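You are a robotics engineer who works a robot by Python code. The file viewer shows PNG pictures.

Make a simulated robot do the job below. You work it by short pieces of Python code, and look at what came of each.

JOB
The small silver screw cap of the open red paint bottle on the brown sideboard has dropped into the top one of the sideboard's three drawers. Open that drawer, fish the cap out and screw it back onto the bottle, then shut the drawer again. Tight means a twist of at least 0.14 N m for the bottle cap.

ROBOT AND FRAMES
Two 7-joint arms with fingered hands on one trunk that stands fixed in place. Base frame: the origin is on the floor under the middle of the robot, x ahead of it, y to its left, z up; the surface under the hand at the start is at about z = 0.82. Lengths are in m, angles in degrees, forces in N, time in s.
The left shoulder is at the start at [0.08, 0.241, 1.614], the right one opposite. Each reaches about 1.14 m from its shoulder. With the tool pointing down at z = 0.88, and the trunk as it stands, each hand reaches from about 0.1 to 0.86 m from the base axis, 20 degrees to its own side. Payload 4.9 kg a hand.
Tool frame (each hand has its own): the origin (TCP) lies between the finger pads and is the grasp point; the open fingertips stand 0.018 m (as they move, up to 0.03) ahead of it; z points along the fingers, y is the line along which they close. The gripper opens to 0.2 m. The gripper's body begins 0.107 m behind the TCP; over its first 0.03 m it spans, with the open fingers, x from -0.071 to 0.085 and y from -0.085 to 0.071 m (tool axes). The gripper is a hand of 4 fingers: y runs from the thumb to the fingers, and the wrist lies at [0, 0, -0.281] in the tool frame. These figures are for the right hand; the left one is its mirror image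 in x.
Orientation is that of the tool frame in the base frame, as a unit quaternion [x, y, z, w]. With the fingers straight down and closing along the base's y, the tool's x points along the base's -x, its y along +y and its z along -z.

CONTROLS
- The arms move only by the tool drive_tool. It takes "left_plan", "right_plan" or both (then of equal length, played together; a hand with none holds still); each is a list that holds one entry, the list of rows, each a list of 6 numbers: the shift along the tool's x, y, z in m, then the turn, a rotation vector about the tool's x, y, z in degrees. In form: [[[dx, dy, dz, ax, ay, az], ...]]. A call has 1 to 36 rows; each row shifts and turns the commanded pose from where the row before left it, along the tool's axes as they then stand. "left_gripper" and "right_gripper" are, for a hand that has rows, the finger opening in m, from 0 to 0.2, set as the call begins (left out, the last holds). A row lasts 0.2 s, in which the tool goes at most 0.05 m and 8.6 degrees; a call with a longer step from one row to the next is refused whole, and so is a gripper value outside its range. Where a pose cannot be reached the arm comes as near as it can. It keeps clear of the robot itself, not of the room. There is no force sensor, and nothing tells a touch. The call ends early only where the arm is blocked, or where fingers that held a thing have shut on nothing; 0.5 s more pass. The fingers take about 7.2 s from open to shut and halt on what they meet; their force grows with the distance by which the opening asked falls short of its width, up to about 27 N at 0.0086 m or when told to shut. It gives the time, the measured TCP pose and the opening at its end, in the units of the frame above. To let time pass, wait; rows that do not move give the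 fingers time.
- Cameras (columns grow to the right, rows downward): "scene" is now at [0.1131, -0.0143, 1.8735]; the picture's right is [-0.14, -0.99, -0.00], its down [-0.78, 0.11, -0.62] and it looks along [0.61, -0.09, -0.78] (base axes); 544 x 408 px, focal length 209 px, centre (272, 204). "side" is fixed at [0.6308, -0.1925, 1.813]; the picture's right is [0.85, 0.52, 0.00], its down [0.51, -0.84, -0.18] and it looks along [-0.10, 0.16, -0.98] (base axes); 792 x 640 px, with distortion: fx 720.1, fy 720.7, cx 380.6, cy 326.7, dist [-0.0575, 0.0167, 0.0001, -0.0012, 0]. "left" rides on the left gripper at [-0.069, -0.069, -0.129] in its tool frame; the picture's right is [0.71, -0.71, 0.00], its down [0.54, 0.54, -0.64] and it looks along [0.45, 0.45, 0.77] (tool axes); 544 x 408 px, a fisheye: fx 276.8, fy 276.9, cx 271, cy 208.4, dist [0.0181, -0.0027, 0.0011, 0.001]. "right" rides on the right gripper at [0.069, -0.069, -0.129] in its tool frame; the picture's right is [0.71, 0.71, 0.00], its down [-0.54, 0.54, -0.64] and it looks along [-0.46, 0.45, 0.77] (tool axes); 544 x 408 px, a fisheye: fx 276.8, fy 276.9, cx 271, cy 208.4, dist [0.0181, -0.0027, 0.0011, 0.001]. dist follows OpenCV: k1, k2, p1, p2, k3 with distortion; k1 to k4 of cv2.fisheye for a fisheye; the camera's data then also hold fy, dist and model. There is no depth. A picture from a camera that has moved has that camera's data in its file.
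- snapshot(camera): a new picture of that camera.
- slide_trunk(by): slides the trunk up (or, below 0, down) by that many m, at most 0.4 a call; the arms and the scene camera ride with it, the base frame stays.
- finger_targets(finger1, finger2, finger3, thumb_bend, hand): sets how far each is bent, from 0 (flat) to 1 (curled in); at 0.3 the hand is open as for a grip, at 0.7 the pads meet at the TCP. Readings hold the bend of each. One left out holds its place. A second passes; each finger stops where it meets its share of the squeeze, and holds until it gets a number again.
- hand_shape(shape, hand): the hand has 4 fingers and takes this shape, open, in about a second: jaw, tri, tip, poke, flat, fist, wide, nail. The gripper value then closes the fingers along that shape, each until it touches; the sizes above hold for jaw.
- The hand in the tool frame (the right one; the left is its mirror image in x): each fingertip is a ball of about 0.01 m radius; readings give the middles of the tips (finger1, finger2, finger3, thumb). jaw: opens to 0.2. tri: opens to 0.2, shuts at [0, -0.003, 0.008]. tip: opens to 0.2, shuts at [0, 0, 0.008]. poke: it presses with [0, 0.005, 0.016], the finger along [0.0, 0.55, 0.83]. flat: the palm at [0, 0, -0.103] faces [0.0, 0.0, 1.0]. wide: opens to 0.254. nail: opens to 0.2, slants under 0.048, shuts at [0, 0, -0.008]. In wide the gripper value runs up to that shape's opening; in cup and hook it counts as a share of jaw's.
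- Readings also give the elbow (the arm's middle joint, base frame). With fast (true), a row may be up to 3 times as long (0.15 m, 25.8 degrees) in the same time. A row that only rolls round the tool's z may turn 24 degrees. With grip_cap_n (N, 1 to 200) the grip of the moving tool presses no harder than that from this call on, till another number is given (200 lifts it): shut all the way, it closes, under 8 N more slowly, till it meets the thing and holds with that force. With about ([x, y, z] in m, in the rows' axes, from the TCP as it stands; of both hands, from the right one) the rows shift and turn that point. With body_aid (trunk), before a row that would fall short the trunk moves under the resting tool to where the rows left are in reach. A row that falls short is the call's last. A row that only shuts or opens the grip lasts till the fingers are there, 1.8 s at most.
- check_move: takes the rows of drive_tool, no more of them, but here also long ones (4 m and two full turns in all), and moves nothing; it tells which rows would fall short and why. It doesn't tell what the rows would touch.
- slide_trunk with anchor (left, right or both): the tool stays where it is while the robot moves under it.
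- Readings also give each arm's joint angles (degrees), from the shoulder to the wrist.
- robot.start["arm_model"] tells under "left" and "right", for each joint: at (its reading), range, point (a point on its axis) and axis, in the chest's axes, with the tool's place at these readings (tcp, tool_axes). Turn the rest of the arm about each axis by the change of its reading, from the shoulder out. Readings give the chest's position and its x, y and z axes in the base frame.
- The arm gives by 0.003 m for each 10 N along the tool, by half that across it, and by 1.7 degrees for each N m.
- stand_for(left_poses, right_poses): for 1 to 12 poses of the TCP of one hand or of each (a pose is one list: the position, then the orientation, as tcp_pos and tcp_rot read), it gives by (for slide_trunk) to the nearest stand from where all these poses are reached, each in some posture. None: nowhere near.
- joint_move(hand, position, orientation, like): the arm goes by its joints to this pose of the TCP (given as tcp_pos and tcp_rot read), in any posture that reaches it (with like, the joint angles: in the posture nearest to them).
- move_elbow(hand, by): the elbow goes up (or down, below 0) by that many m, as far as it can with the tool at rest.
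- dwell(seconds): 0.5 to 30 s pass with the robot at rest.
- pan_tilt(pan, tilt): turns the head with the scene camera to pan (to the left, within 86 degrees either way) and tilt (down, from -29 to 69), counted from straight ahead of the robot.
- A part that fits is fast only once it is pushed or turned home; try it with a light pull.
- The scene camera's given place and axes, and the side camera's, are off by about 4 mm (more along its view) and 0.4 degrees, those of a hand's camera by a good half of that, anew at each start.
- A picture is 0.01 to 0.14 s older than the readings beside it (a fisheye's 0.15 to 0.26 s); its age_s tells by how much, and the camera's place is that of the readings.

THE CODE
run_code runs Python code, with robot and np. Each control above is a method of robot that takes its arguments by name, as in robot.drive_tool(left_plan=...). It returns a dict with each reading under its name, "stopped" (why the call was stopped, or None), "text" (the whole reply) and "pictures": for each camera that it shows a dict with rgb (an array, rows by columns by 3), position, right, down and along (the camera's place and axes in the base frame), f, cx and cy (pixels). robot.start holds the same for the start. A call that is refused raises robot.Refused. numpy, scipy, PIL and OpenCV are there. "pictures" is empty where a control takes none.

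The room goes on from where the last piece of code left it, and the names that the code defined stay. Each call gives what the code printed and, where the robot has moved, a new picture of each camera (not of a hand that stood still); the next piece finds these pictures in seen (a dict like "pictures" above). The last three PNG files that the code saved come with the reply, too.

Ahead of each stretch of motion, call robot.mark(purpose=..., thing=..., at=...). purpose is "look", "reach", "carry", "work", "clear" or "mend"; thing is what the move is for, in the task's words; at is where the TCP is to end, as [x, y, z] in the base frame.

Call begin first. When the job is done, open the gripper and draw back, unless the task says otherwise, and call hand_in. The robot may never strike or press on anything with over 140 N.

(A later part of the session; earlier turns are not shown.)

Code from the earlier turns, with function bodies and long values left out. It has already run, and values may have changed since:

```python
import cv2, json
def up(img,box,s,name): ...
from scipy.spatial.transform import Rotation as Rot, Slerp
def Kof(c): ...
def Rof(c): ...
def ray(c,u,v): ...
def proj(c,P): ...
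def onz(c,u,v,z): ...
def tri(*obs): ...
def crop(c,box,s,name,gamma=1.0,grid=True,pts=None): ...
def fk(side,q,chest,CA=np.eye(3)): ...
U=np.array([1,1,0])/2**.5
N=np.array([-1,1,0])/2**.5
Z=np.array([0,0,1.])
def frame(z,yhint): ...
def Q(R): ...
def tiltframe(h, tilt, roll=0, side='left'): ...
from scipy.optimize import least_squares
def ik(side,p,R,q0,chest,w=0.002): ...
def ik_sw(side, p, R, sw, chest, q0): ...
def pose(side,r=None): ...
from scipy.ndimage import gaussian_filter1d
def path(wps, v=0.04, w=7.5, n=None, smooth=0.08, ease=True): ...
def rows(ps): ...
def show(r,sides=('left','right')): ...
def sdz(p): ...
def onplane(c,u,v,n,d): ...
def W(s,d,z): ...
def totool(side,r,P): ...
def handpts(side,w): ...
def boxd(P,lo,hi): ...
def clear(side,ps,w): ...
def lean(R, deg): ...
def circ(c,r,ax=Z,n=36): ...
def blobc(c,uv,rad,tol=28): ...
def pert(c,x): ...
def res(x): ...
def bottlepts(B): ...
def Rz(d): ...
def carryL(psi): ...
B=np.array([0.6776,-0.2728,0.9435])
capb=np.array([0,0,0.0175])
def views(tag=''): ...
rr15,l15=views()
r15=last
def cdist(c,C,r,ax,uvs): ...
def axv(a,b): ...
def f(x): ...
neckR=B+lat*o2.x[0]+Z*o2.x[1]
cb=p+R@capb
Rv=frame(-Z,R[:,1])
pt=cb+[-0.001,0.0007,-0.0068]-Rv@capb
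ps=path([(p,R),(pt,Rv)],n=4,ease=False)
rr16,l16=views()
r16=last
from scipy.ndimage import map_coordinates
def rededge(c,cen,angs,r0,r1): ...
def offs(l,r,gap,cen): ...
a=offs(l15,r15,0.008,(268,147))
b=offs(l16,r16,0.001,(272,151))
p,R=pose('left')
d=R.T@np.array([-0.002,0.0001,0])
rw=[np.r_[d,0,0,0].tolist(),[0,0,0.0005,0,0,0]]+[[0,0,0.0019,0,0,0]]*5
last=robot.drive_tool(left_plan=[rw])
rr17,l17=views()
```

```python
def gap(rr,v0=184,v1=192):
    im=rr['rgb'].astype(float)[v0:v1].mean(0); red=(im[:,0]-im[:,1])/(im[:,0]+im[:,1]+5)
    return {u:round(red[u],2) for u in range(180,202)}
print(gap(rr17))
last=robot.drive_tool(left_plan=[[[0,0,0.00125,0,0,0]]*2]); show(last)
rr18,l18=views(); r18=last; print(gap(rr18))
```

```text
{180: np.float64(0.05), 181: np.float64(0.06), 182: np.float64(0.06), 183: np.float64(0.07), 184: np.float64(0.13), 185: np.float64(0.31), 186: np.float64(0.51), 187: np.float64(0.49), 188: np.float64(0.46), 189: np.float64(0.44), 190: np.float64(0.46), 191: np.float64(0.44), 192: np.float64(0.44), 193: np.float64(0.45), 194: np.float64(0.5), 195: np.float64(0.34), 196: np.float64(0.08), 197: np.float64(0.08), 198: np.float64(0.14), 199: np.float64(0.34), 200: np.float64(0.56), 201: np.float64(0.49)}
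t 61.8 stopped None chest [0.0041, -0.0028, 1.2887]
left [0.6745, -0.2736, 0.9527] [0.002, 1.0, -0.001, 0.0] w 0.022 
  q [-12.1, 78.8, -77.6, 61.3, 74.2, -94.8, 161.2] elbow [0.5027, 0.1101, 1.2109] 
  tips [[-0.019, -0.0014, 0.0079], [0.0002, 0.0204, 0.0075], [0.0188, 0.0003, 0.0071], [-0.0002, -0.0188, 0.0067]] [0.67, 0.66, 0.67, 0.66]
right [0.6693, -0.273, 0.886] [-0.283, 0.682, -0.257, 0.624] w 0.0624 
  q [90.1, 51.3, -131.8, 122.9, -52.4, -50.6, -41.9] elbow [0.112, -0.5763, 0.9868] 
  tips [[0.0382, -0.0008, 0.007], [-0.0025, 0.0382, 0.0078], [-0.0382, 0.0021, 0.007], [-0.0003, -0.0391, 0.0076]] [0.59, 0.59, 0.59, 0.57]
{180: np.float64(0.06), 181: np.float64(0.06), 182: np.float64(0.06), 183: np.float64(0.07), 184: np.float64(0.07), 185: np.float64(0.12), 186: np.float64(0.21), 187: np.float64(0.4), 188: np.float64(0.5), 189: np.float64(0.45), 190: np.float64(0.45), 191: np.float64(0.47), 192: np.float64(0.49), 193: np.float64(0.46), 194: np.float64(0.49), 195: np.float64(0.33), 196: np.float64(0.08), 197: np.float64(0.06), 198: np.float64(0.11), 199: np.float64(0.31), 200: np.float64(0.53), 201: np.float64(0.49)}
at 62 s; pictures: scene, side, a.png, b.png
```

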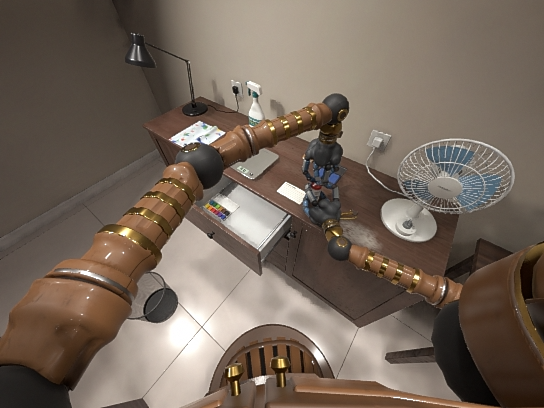

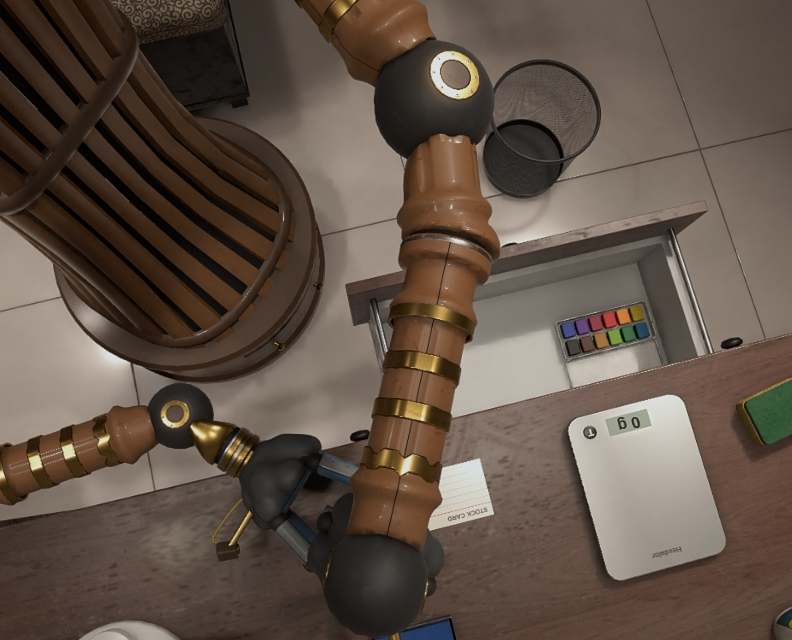

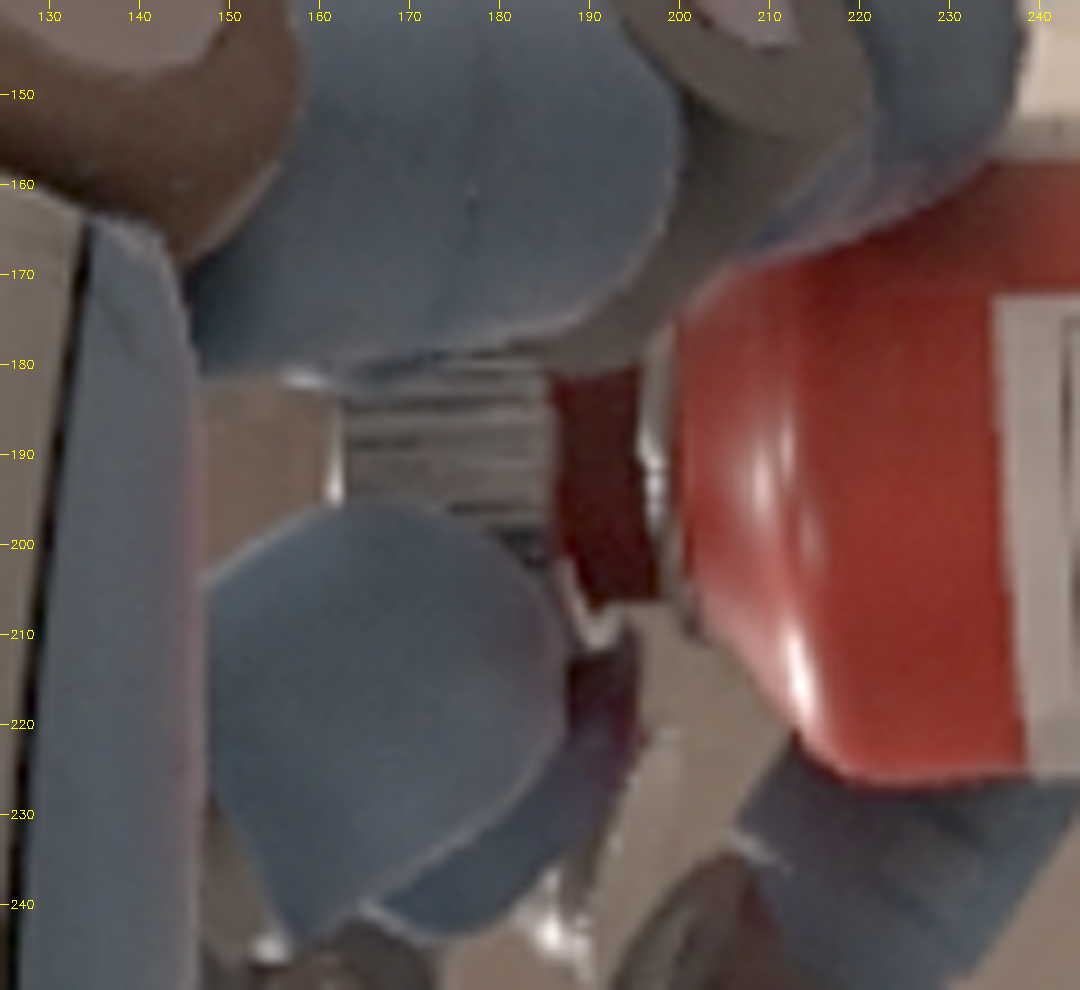

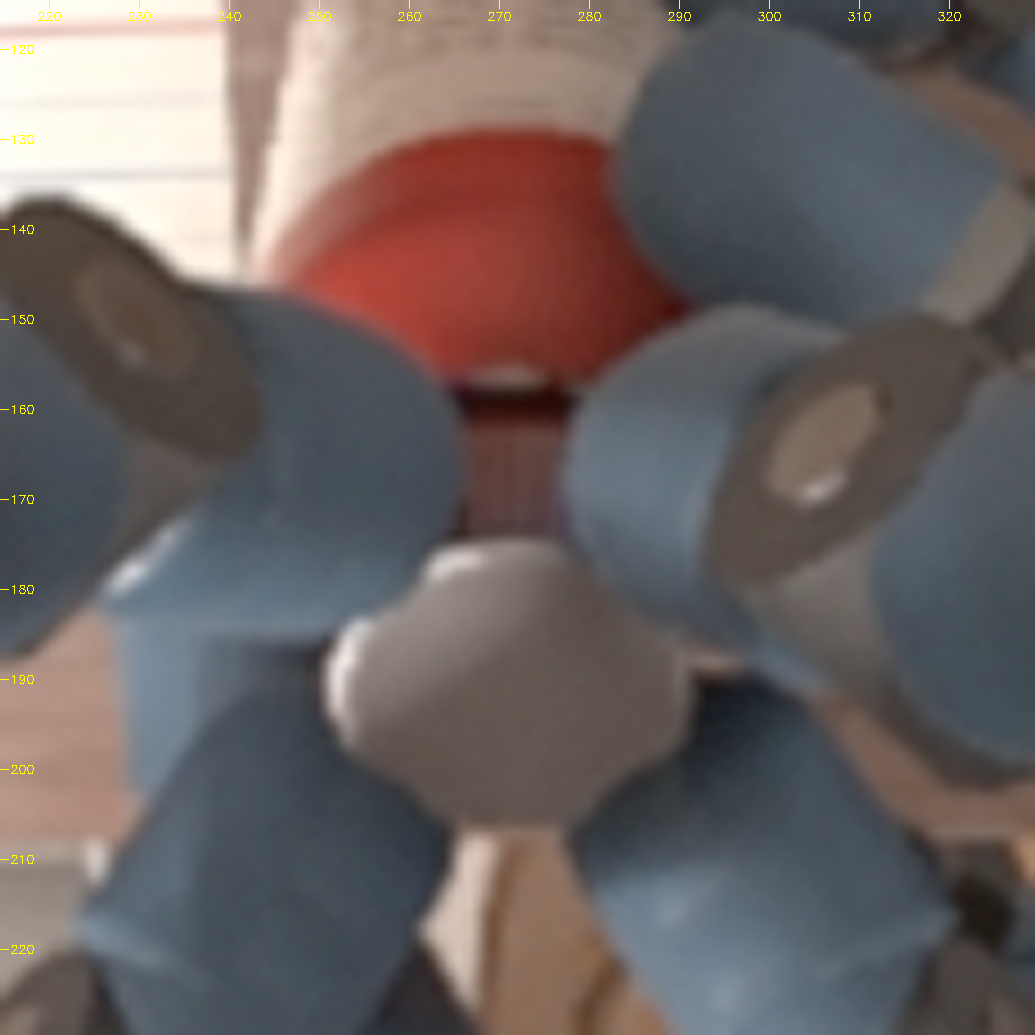

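```python
def edges(rr,v0=184,v1=192):
    im=rr['rgb'].astype(float)[v0:v1].mean(0); red=(im[:,0]-im[:,1])/(im[:,0]+im[:,1]+5)
    return [round(u+(0.28-red[u])/(red[u+1]-red[u]),2) for u in range(176,206) if (red[u]-0.28)*(red[u+1]-0.28)<0]
print(edges(rr18))
p,R=pose('left')
robot.mark(purpose='work',thing='silver screw cap',at=(p-0.003*Z).tolist())
ang=[6,12]+[18]*8+[12,6]
last=robot.drive_tool(left_plan=[[[0,0,0.003*a/360,0,0,a] for a in ang]],left_gripper=0.0,grip_cap_n=16); show(last)
rr19,l19=views(); r19=last; print(edges(rr19))
crop(rr19,(130,90,390,270),4.5,'c.png',pts=proj(rr15,bottlepts(neckR)))
```

```text
[np.float64(186.37), np.float64(195.19), np.float64(198.86)]
t 64.7 stopped None chest [0.0046, -0.0029, 1.2886]
left [0.6758, -0.2737, 0.951] [1.0, 0.0, 0.0, -0.003] w 0.0226 
  q [-12.0, 83.1, -85.6, 60.6, 81.5, -90.6, -17.7] elbow [0.5084, 0.1044, 1.2395] 
  tips [[-0.019, -0.0014, 0.0079], [-0.0001, 0.0188, 0.0069], [0.0174, 0.0001, 0.007], [-0.0002, -0.0188, 0.0067]] [0.67, 0.67, 0.67, 0.65]
right [0.6689, -0.2738, 0.8851] [-0.282, 0.682, -0.257, 0.624] w 0.0623 
  q [90.2, 51.3, -131.9, 122.9, -52.6, -50.6, -41.7] elbow [0.112, -0.5763, 0.9868] 
  tips [[0.0382, -0.0008, 0.007], [-0.0025, 0.0382, 0.0078], [-0.038, 0.0004, 0.0066], [-0.0003, -0.0391, 0.0076]] [0.59, 0.59, 0.59, 0.57]
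[np.float64(189.3), np.float64(194.72), np.float64(199.13)]
at 65 s; pictures: scene, left, side, a.png, b.png, c.png
```

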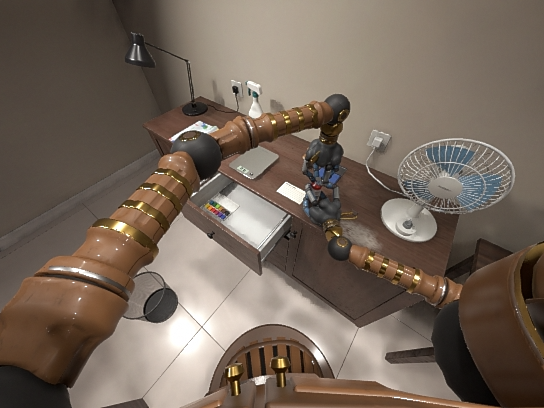

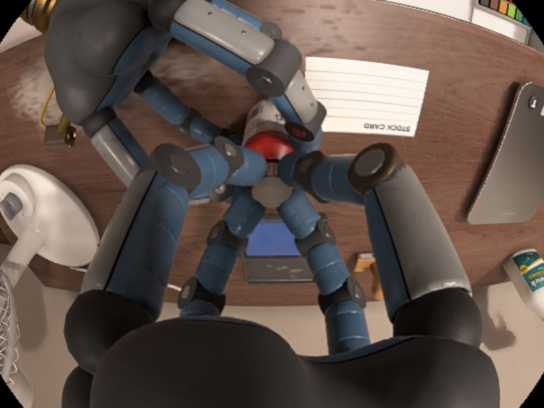

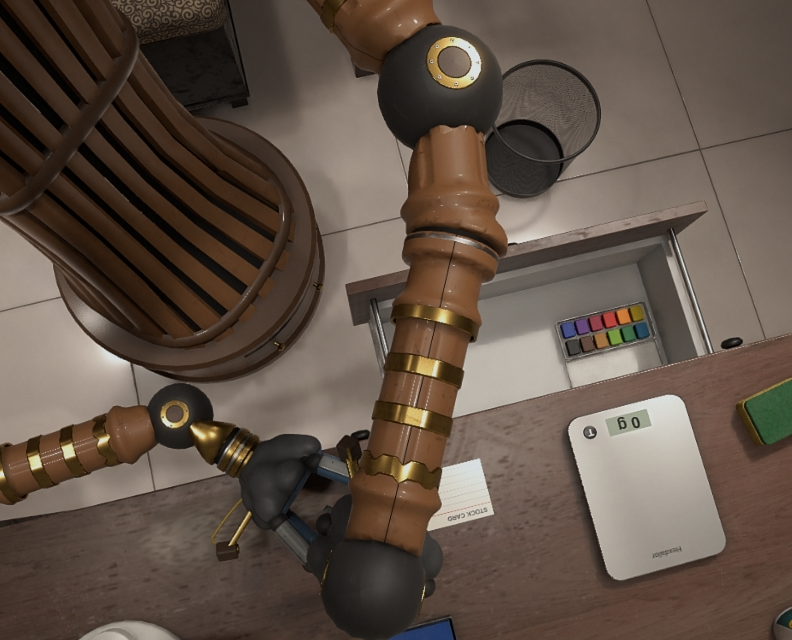

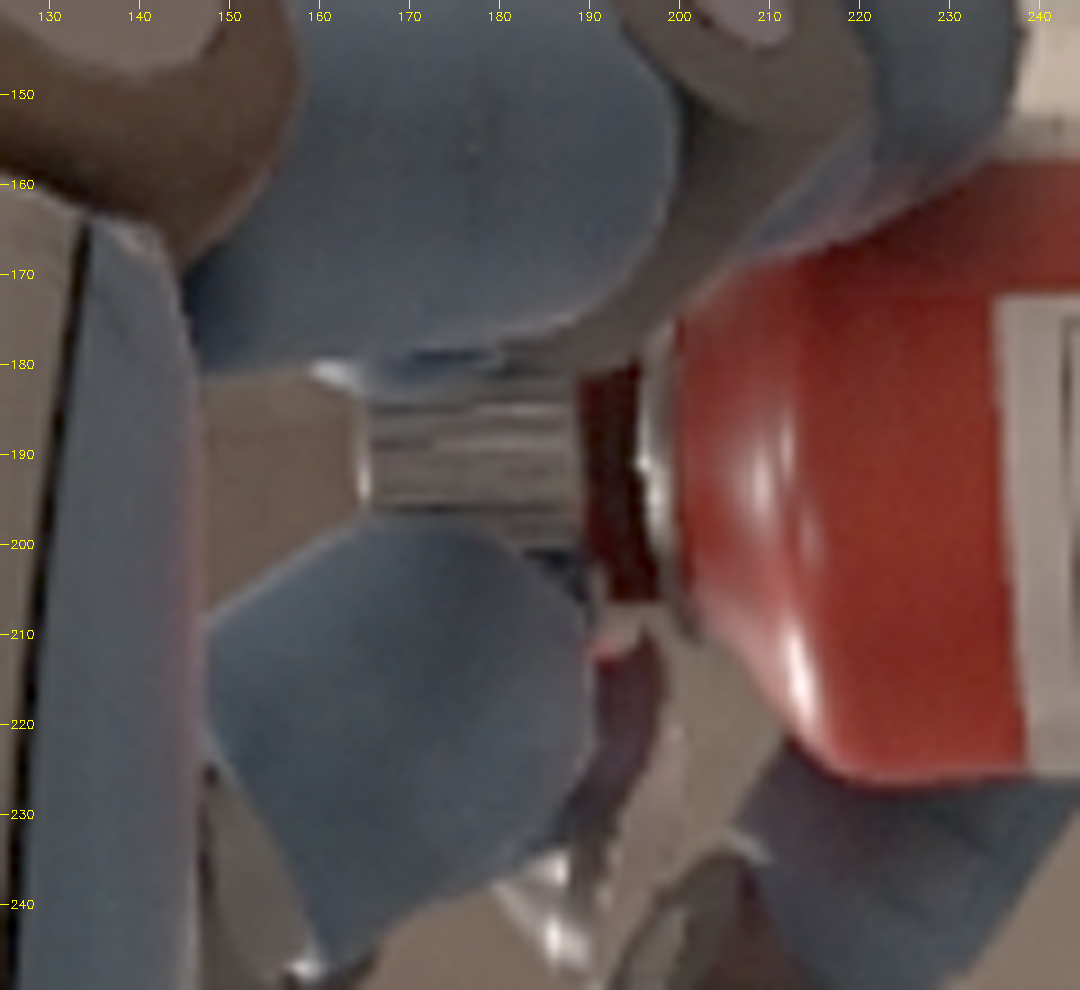

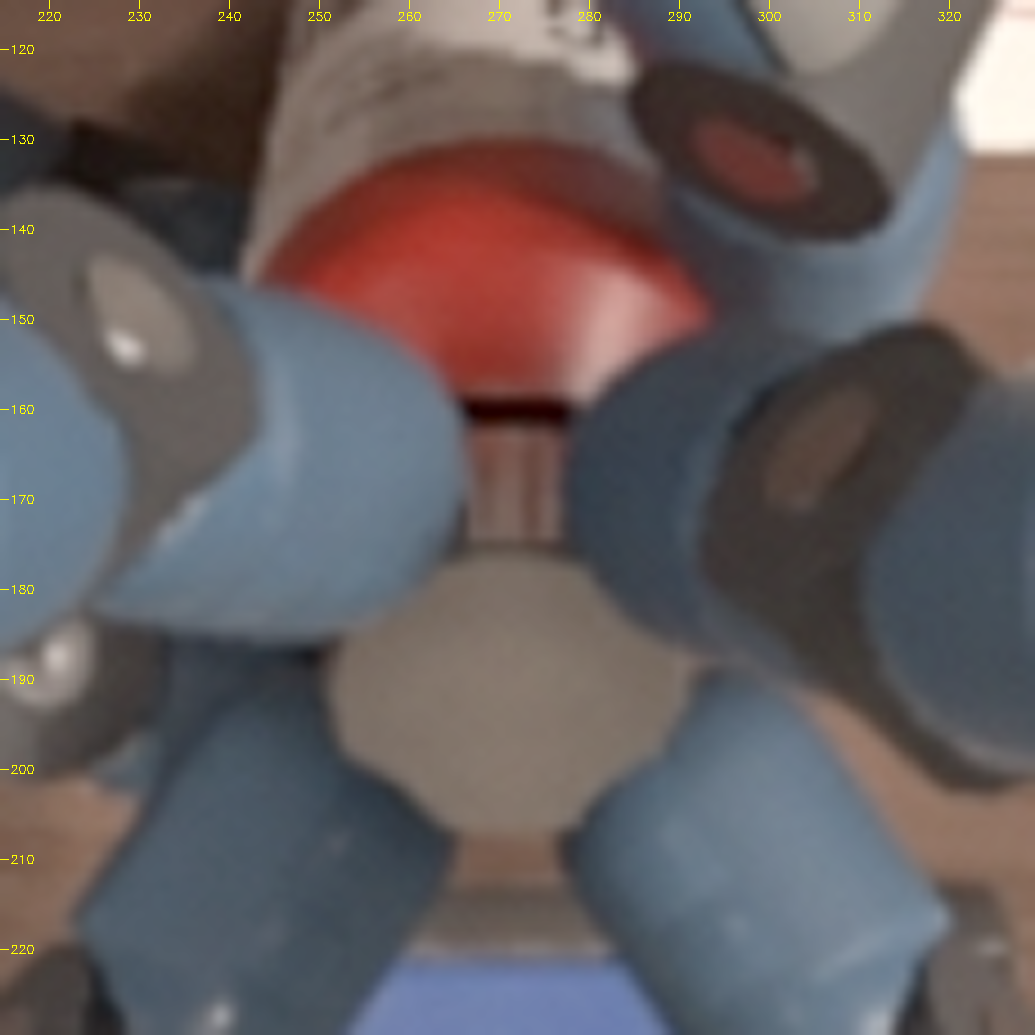

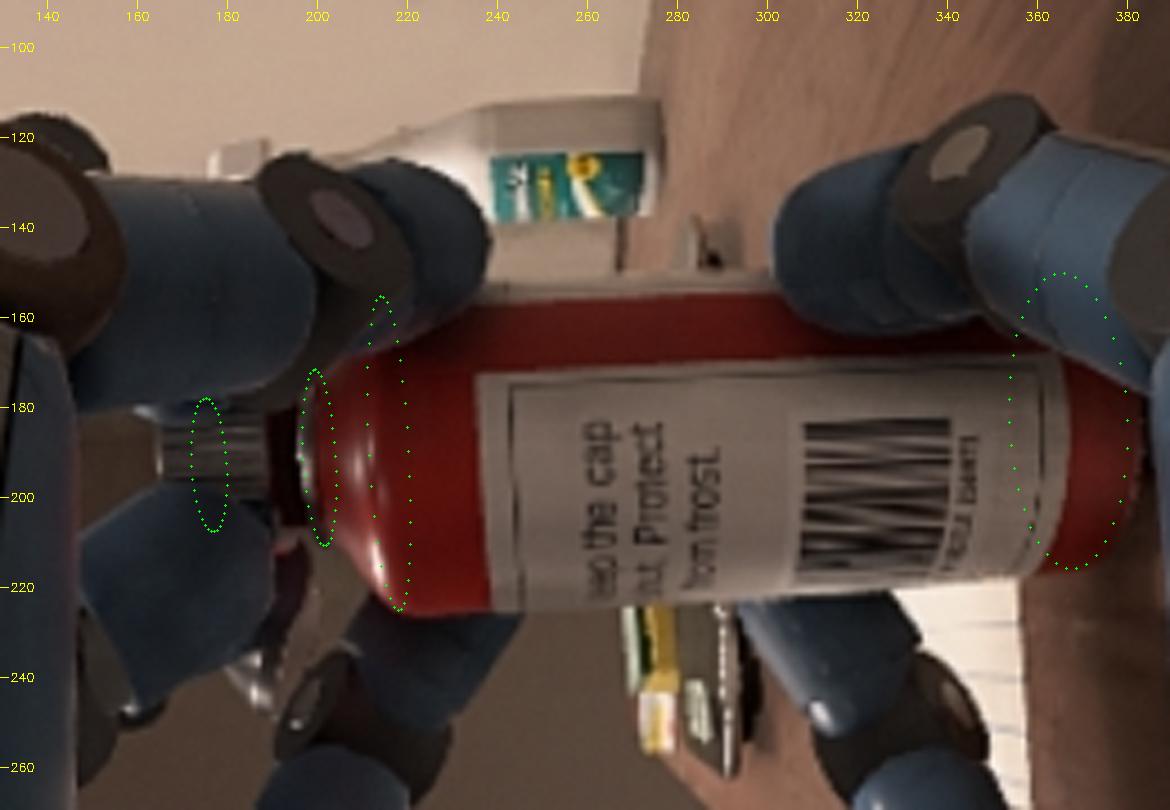

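```python
ang=[6,12]+[18]*3+[12,6]
last=robot.drive_tool(left_plan=[[[0,0,0.003*a/360,0,0,a] for a in ang]]); show(last)
rr20,l20=views(); r20=last; print(edges(rr20))
crop(rr20,(130,90,390,270),4.5,'c.png',pts=proj(rr15,bottlepts(neckR)))
```

```text
t 66.5 stopped None chest [0.0046, -0.003, 1.2885]
left [0.6751, -0.2734, 0.9494] [-0.707, 0.707, 0.003, 0.002] w 0.0226 
  q [-11.9, 84.5, -88.3, 60.6, 84.2, -88.9, -107.6] elbow [0.5081, 0.11, 1.2448] 
  tips [[-0.0193, 0.0011, 0.0073], [0.0036, 0.019, 0.0074], [0.0187, -0.0032, 0.0079], [0.0002, -0.018, 0.0077]] [0.67, 0.67, 0.67, 0.65]
right [0.6686, -0.2736, 0.8851] [-0.281, 0.682, -0.259, 0.623] w 0.0624 
  q [90.2, 51.2, -131.9, 123.0, -52.6, -50.8, -41.9] elbow [0.1099, -0.5723, 0.9855] 
  tips [[0.0384, 0.0, 0.0074], [-0.0025, 0.0382, 0.0078], [-0.0385, 0.0021, 0.008], [-0.0003, -0.0391, 0.0076]] [0.59, 0.59, 0.59, 0.57]
[np.float64(191.58), np.float64(195.19), np.float64(198.98)]
at 66 s; pictures: scene, left, side, a.png, b.png, c.png
```

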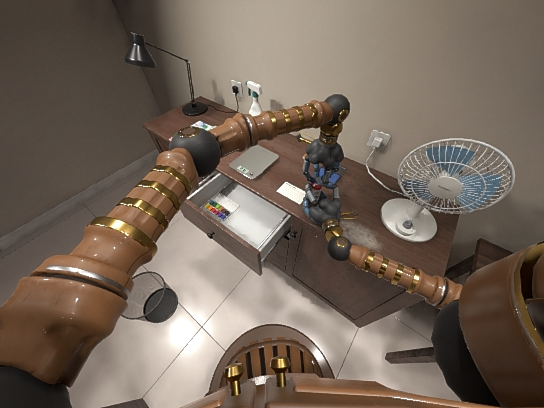

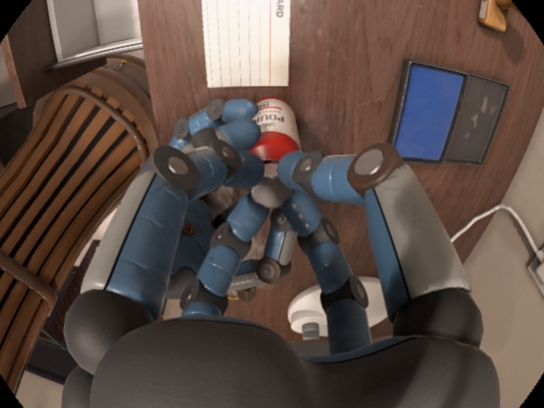

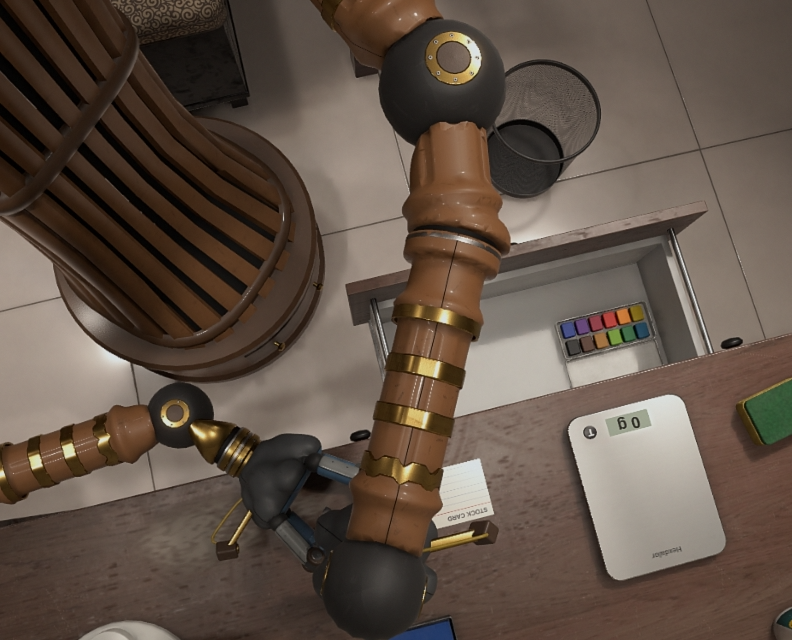

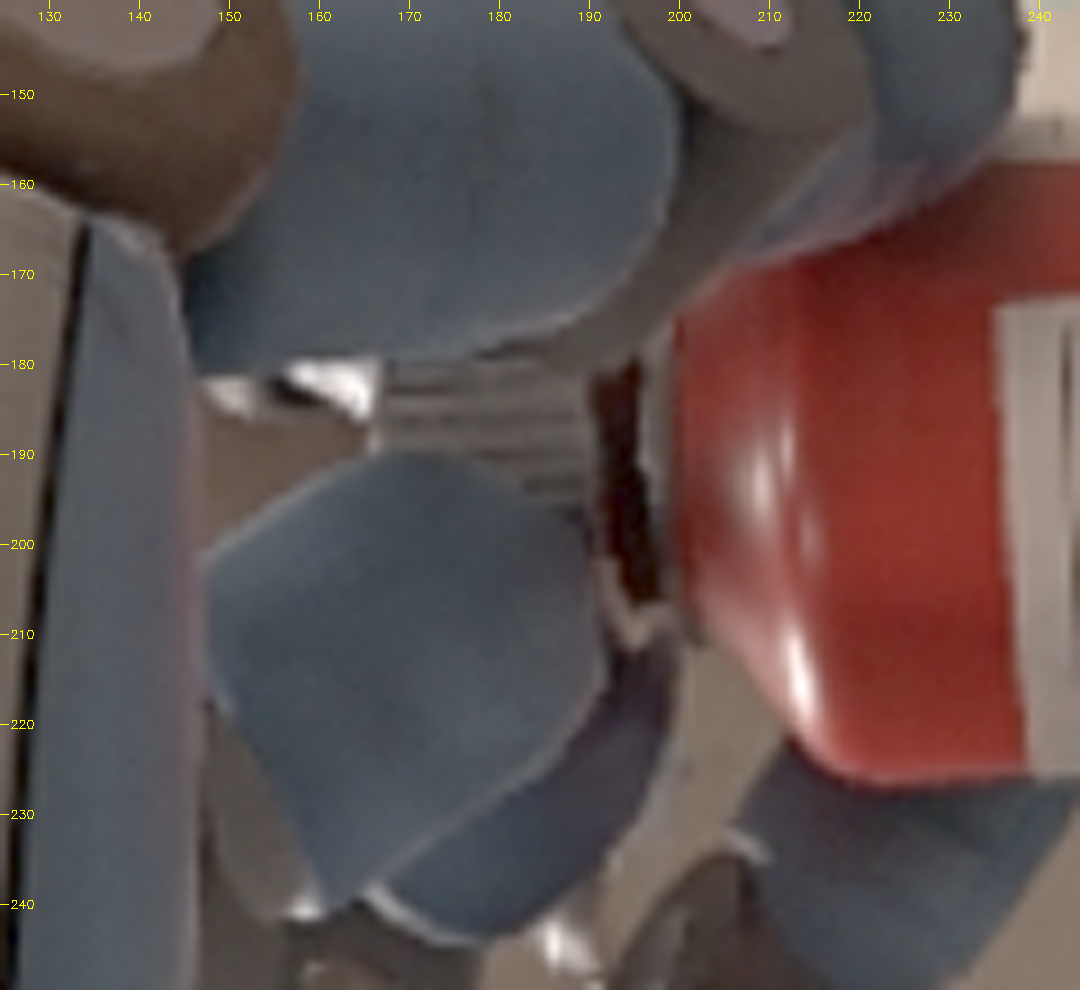

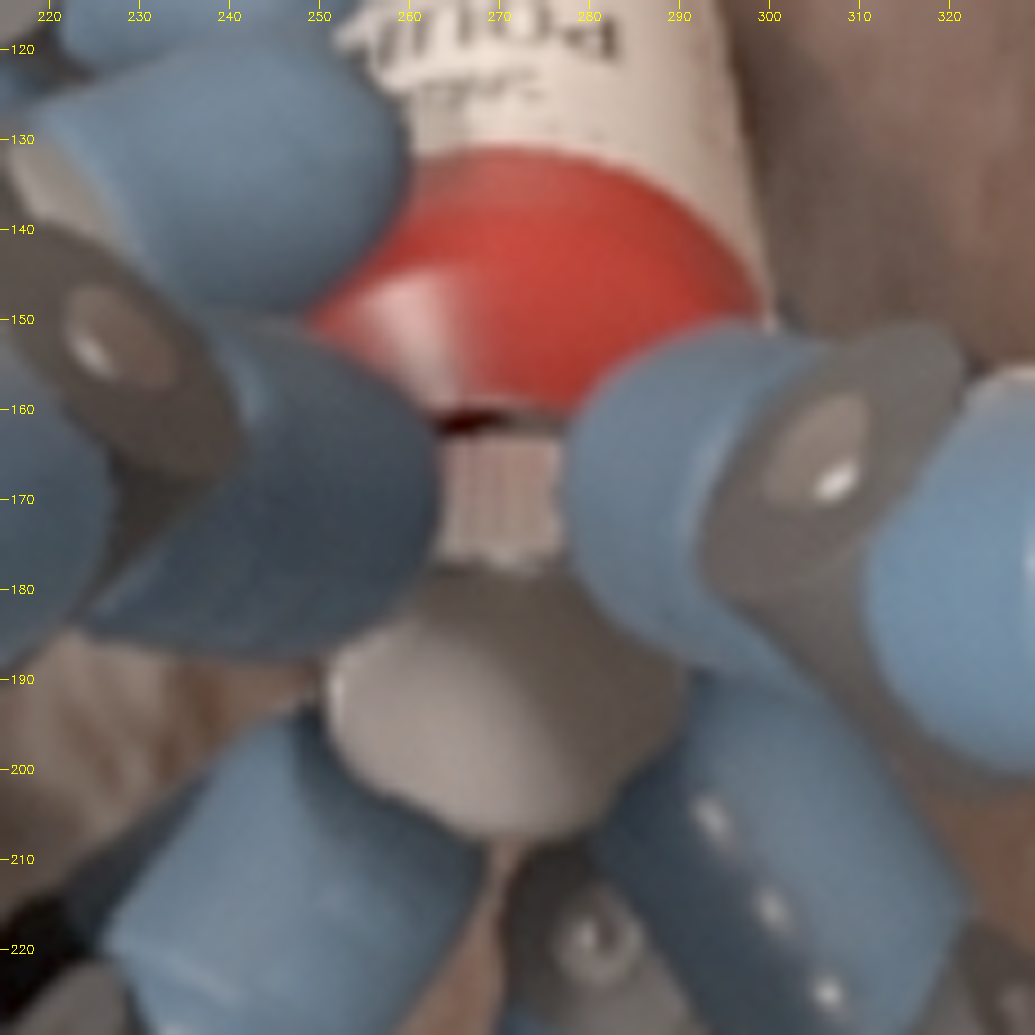

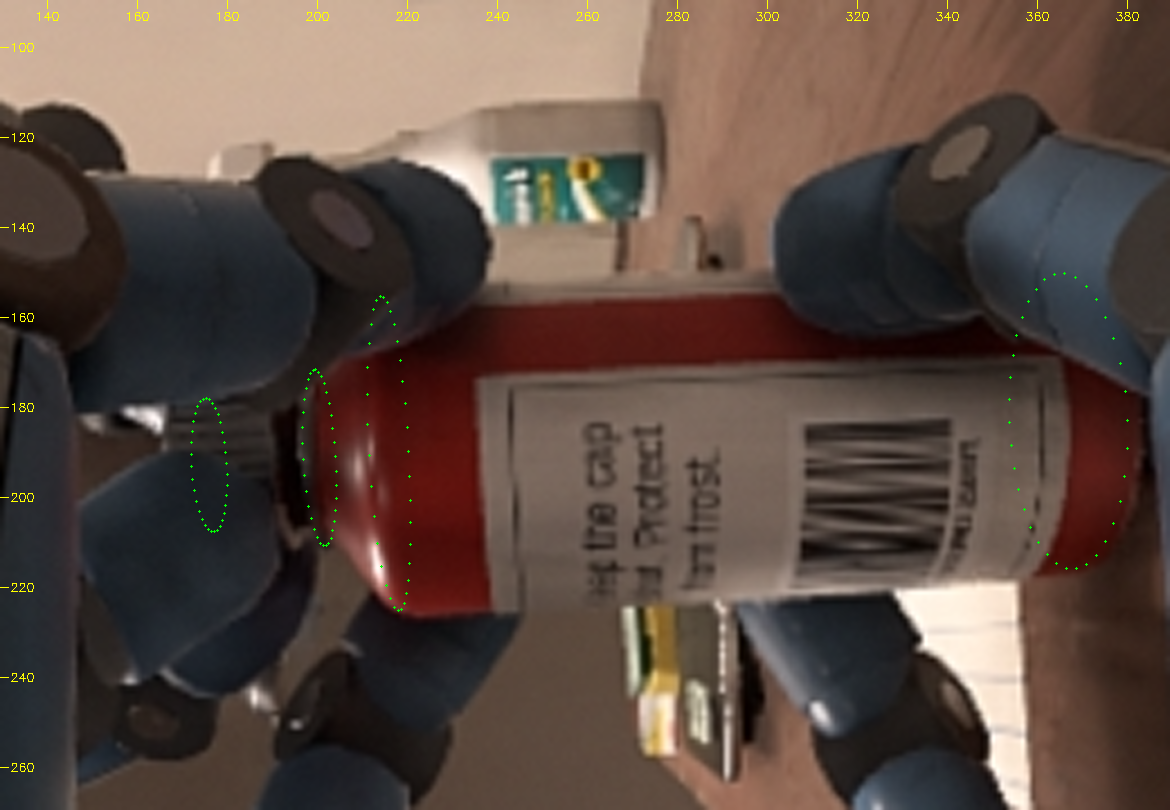

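```python
def camrot(a,b,boxes,minq=0.01,trans=False,zt=0.821):
    ga=cv2.cvtColor(a['rgb'],cv2.COLOR_RGB2GRAY).astype(np.float32); gb=cv2.cvtColor(b['rgb'],cv2.COLOR_RGB2GRAY).astype(np.float32)
    out=[]
    for x0,y0,x1,y1 in boxes:
        M=np.array([[1,0,x0],[0,1,y0]],np.float32)
        try:
            cc_,M=cv2.findTransformECC(ga[y0:y1,x0:x1].copy(),gb,M,cv2.MOTION_TRANSLATION,(3,100,1e-6),None,3)
            out.append([(x0+x1)/2,(y0+y1)/2,M[0,2]-x0,M[1,2]-y0,cc_])
        except cv2.error: pass
    return np.array(out)
bxR=[(242,28,305,72),(300,5,345,75),(242,112,280,140),(266,230,300,262),(255,178,350,222)]
for nm,a,b in (('15-18',rr15,rr18),('18-19',rr18,rr19),('19-20',rr19,rr20)): print(nm); print(camrot(a,b,bxR))
```

```text
15-18
[[273.5     50.      -0.1465  -0.173    0.9982]
 [322.5     40.       0.0708  -0.0373   0.9992]
 [261.     126.      -0.2898  -0.0825   0.9888]
 [283.     246.      -0.2892  -0.2287   0.9788]
 [302.5    200.       0.4442   0.1352   0.9618]]
18-19
[[273.5     50.       0.0012   0.4669   0.9969]
 [322.5     40.      -0.1691   0.3296   0.9983]
 [261.     126.       0.4808   0.4529   0.9707]
 [283.     246.       0.6574   0.5347   0.9701]
 [302.5    200.      -0.0563  -0.2842   0.9675]]
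19-20
[[273.5     50.       0.0543   0.5712   0.9975]
 [322.5     40.       0.0707   0.4071   0.9987]
 [261.     126.       0.1115   0.6655   0.979 ]
 [283.     246.       0.0528   0.3908   0.9909]
 [302.5    200.       0.0789   0.2847   0.9489]]
at 66 s; pictures: none, as the robot has not moved
```

```python
last=robot.drive_tool(left_plan=[[[0,0,0.00002,0,0,a] for a in (2,4,5,5,4)]],left_gripper=0.0,grip_cap_n=24); show(last)
rr21,l21=views(); r21=last; print(edges(rr21)); print(camrot(rr20,rr21,bxR))
crop(rr21,(130,90,390,270),4.5,'c.png',pts=proj(rr15,bottlepts(neckR)))
```

```text
t 68.0 stopped None chest [0.0043, -0.0036, 1.2861]
left [0.6754, -0.2732, 0.949] [-0.576, 0.817, -0.001, 0.0] w 0.0227 
  q [-11.5, 84.8, -88.8, 61.2, 84.6, -88.3, -126.9] elbow [0.506, 0.1088, 1.2462] 
  tips [[-0.0193, 0.0011, 0.0073], [0.0015, 0.0193, 0.0074], [0.018, -0.0014, 0.0075], [-0.0002, -0.0185, 0.006]] [0.67, 0.67, 0.67, 0.65]
right [0.6687, -0.2734, 0.8852] [-0.28, 0.683, -0.26, 0.623] w 0.0624 
  q [90.1, 51.1, -131.9, 123.1, -52.5, -51.2, -42.2] elbow [0.1107, -0.5716, 0.9882] 
  tips [[0.0384, 0.0, 0.0074], [-0.0025, 0.0382, 0.0078], [-0.0385, 0.0021, 0.008], [-0.0003, -0.0391, 0.0076]] [0.59, 0.59, 0.59, 0.57]
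[np.float64(191.14), np.float64(195.45), np.float64(199.25)]
[[273.5     50.       0.1897   0.5558   0.9972]
 [322.5     40.       0.217    0.4809   0.9981]
 [261.     126.       0.0023   0.9444   0.9772]
 [283.     246.      -0.1845   0.9567   0.9847]
 [302.5    200.       0.0114   0.6718   0.9452]]
at 68 s; pictures: scene, left, side, a.png, b.png, c.png
```

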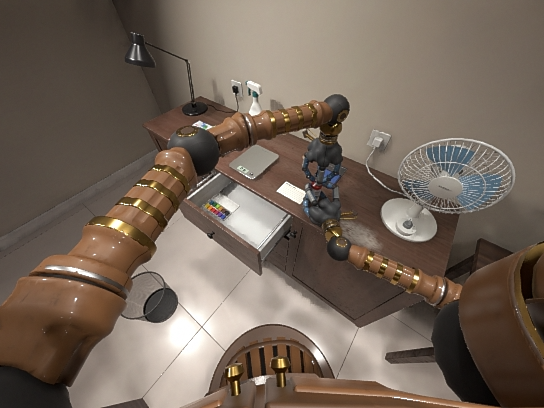

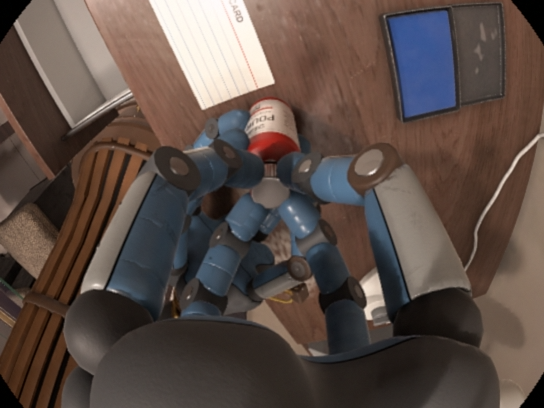

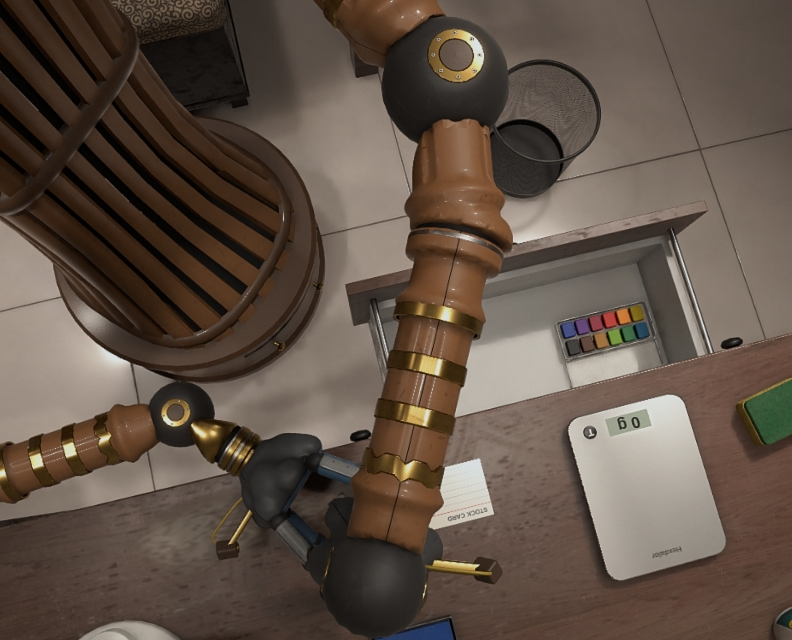

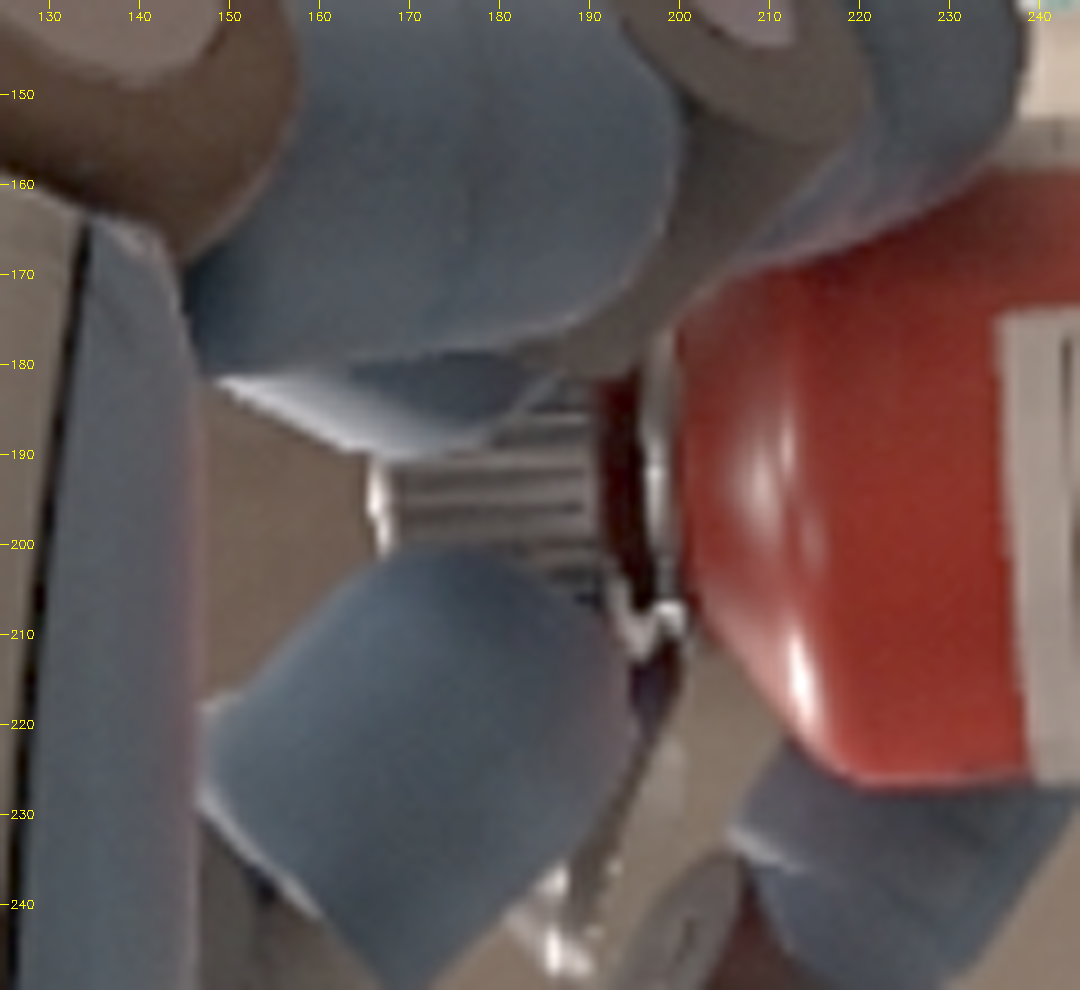

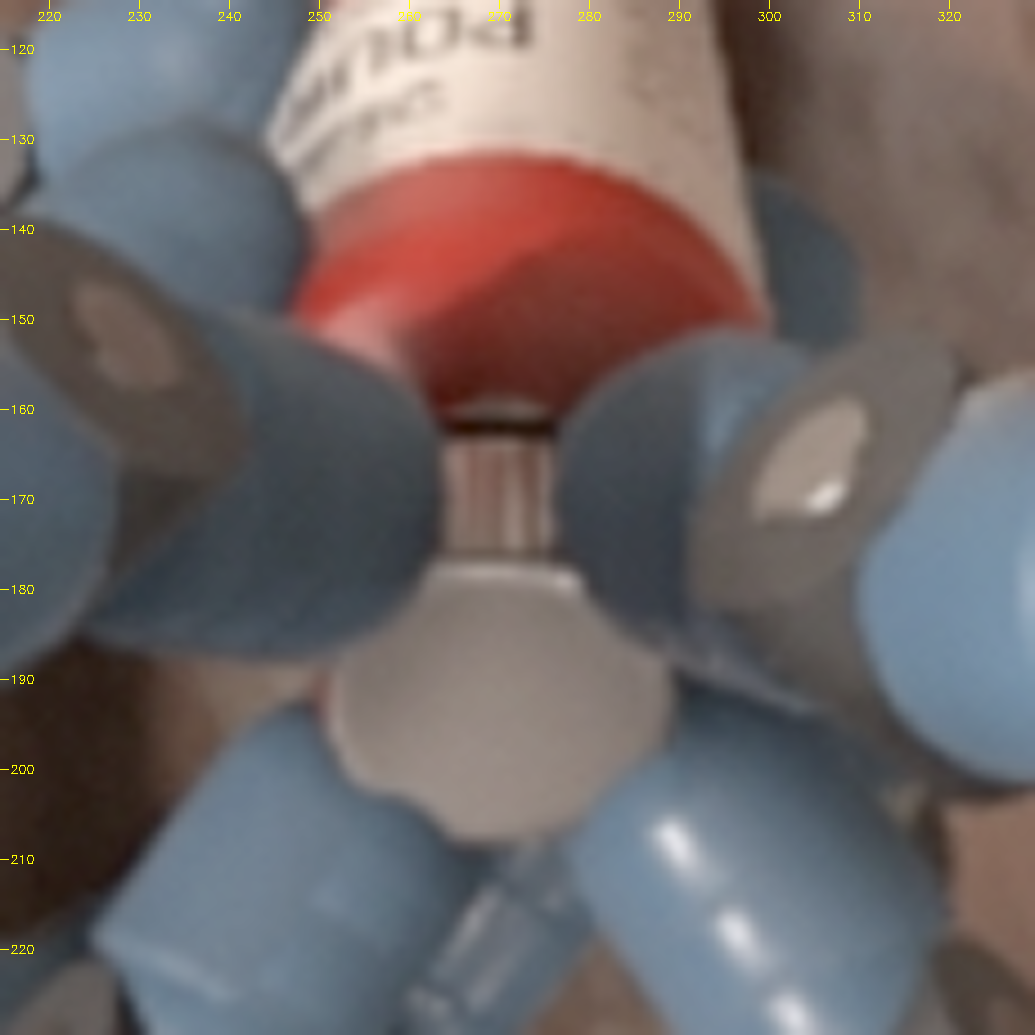

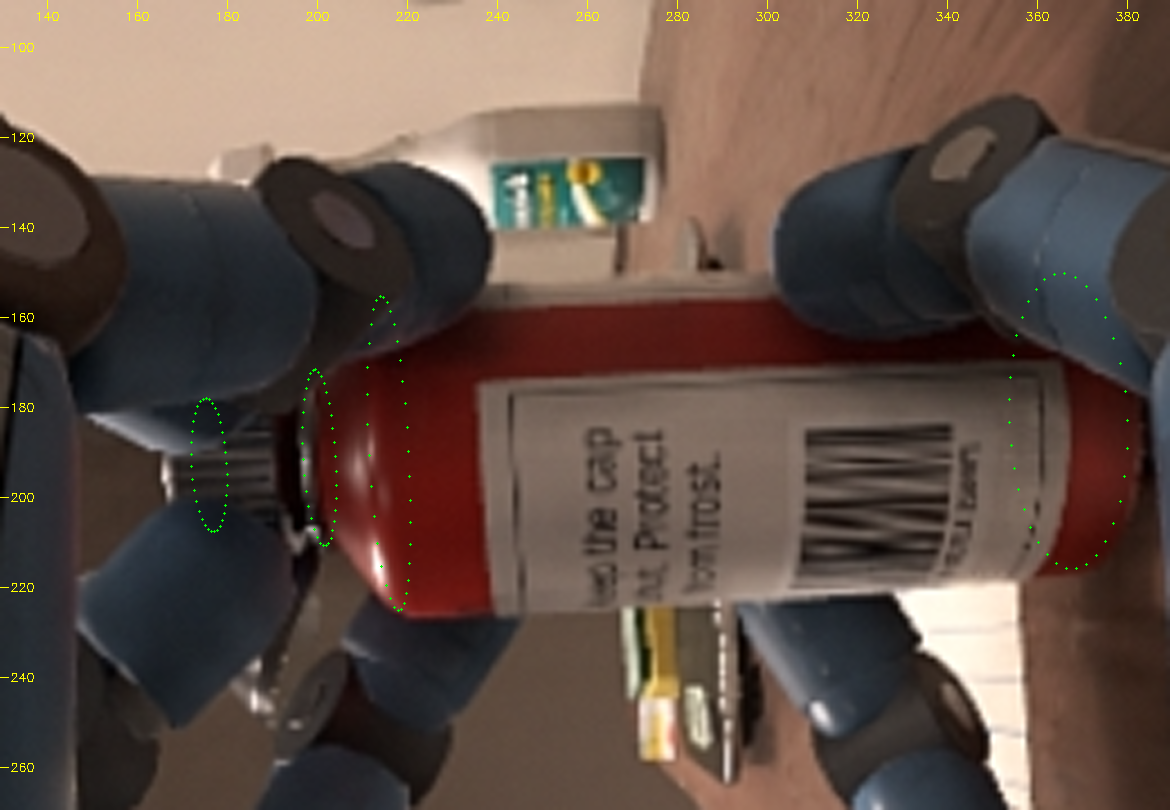

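```python
from scipy.ndimage import gaussian_filter
def hp_(c,s=0.8):
    g=np.log(c['rgb'].astype(float).mean(2)+10); return gaussian_filter(g,s)-gaussian_filter(g,5)
def relpose(a,b,ra,turn,dz,polys,zt=0.8215):
    # pose of the hand in picture b relative to a, about the commanded turn; from the table plane
    m=np.zeros((408,544),np.uint8)
    for pl in polys: cv2.fillPoly(m,[np.array(pl,np.int32)],1)
    vv,uu=np.nonzero(m); K=Kof(a)
    q=cv2.fisheye.undistortPoints(np.c_[uu,vv].astype(float).reshape(-1,1,2),K,np.array(a['dist']).reshape(4,1))[:,0]
    D=np.c_[q,np.ones(len(q))]@Rof(a).T; X=a['position']+D*((zt-a['position'][2])/D[:,2])[:,None]
    A=hp_(a)[vv,uu]; Bi=hp_(b); p,R=pose('left',ra)
    def cam(x):
        Rr=Rot.from_rotvec(np.radians(x[3:])).as_matrix()@Rot.from_rotvec(R[:,2]*np.radians(turn)).as_matrix()
        d=dict(a); d['position']=p+Rr@(a['position']-p)+x[:3]/1000-dz*Z
        for k in ('right','down','along'): d[k]=Rr@a[k]
        return d
    uv=proj(cam(np.zeros(6)),X); ok=(uv[:,0]>12)&(uv[:,0]<520)&(uv[:,1]>6)&((uv[:,1]<132)|(uv[:,0]>475))
    def f(x):
        uv=proj(cam(x),X[ok]); return map_coordinates(Bi,[uv[:,1],uv[:,0]],order=1)-A[ok]
    o=least_squares(f,np.full(6,0.01),loss='cauchy',f_scale=0.04,diff_step=None); cov=np.linalg.inv(o.jac.T@o.jac)*np.mean(o.fun**2)*8
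    return o.x,np.sqrt(np.diag(cov)),ok.sum()
polys=[[(150,5),(385,5),(380,130),(310,130),(305,92),(165,92)],[(480,175),(515,175),(500,260),(478,260)]]
print('20->21 (mm; deg, +z = lag)',relpose(l20,l21,r20,20,0.0001,polys))
polys19=[[(312,45),(445,45),(440,142),(335,140)]]
print('19->20',relpose(l19,l20,r19,90,0.00075,polys19))
```

```text
20->21 (mm; deg, +z = lag) (array([ 0.3654, -0.1307, -0.3395, -0.1529, -0.1128,  0.2726]), array([0.2968, 0.1759, 0.1281, 0.0747, 0.1279, 0.0245]), np.int64(21133))
19->20 (array([-6.1693,  8.8482,  3.2912, -3.5772, -2.5258,  0.3192]), array([3.7197, 4.4311, 2.42  , 1.9272, 1.533 , 0.2546]), np.int64(5395))
at 68 s; pictures: none, as the robot has not moved
```

```python
last=robot.drive_tool(left_plan=[[[0,0,0,0,0,a] for a in (3,4.5,4.5,3)]]); show(last)
rr22,l22=views(); r22=last; print(edges(rr22)); print(camrot(rr21,rr22,bxR))
print('21->22',relpose(l21,l22,r21,15,0.0,polys))
for r_ in (rr20,rr21,rr22): print(r_['rgb'][183:205,186:190].astype(float).mean((1,2)).round(0))
crop(rr22,(130,90,390,270),4.5,'c.png',pts=proj(rr15,bottlepts(neckR)))
```

```text
t 69.3 stopped None chest [0.0042, -0.0039, 1.2861]
left [0.6762, -0.2744, 0.949] [-0.466, 0.885, -0.001, 0.001] w 0.0229 
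  q [-11.6, 84.5, -88.4, 61.2, 84.1, -88.5, -141.7] elbow [0.5067, 0.1118, 1.2439] 
  tips [[-0.02, 0.0029, 0.0067], [0.0027, 0.0192, 0.0067], [0.0166, -0.0027, 0.0058], [-0.0002, -0.0185, 0.006]] [0.67, 0.67, 0.68, 0.65]
right [0.6689, -0.2737, 0.8852] [-0.28, 0.683, -0.263, 0.621] w 0.0625 
  q [90.0, 51.0, -131.8, 123.1, -52.3, -51.5, -42.5] elbow [0.1124, -0.5701, 0.9872] 
  tips [[0.0384, 0.0, 0.0074], [-0.0025, 0.0382, 0.0078], [-0.0385, 0.0021, 0.008], [-0.0003, -0.0391, 0.0076]] [0.59, 0.59, 0.59, 0.57]
[np.float64(191.11), np.float64(195.41), np.float64(199.34)]
[[273.5     50.      -0.4309   0.9424   0.9972]
 [322.5     40.      -0.2497   0.9123   0.9978]
 [261.     126.      -0.4728   1.0972   0.9799]
 [283.     246.      -0.5285   1.0871   0.9741]
 [302.5    200.      -0.2907   0.4557   0.9345]]
21->22 (array([ 1.1185, -0.7576, -0.6018,  0.28  ,  0.5737,  0.6344]), array([0.2108, 0.0454, 0.0776, 0.0132, 0.0952, 0.0186]), np.int64(21741))
[50. 48. 44. 38. 46. 45. 40. 35. 39. 33. 25. 27. 31. 19. 18. 21. 23. 24. 25. 26. 27. 29.]
[32. 29. 22. 53. 31. 27. 39. 54. 59. 38. 51. 62. 53. 34. 52. 52. 38. 26. 40. 34. 19. 20.]
[27. 26. 27. 36. 35. 25. 26. 45. 61. 27. 35. 51. 49. 25. 44. 52. 46. 34. 36. 42. 31. 25.]
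at 69 s; pictures: scene, left, side, a.png, b.png, c.png
```

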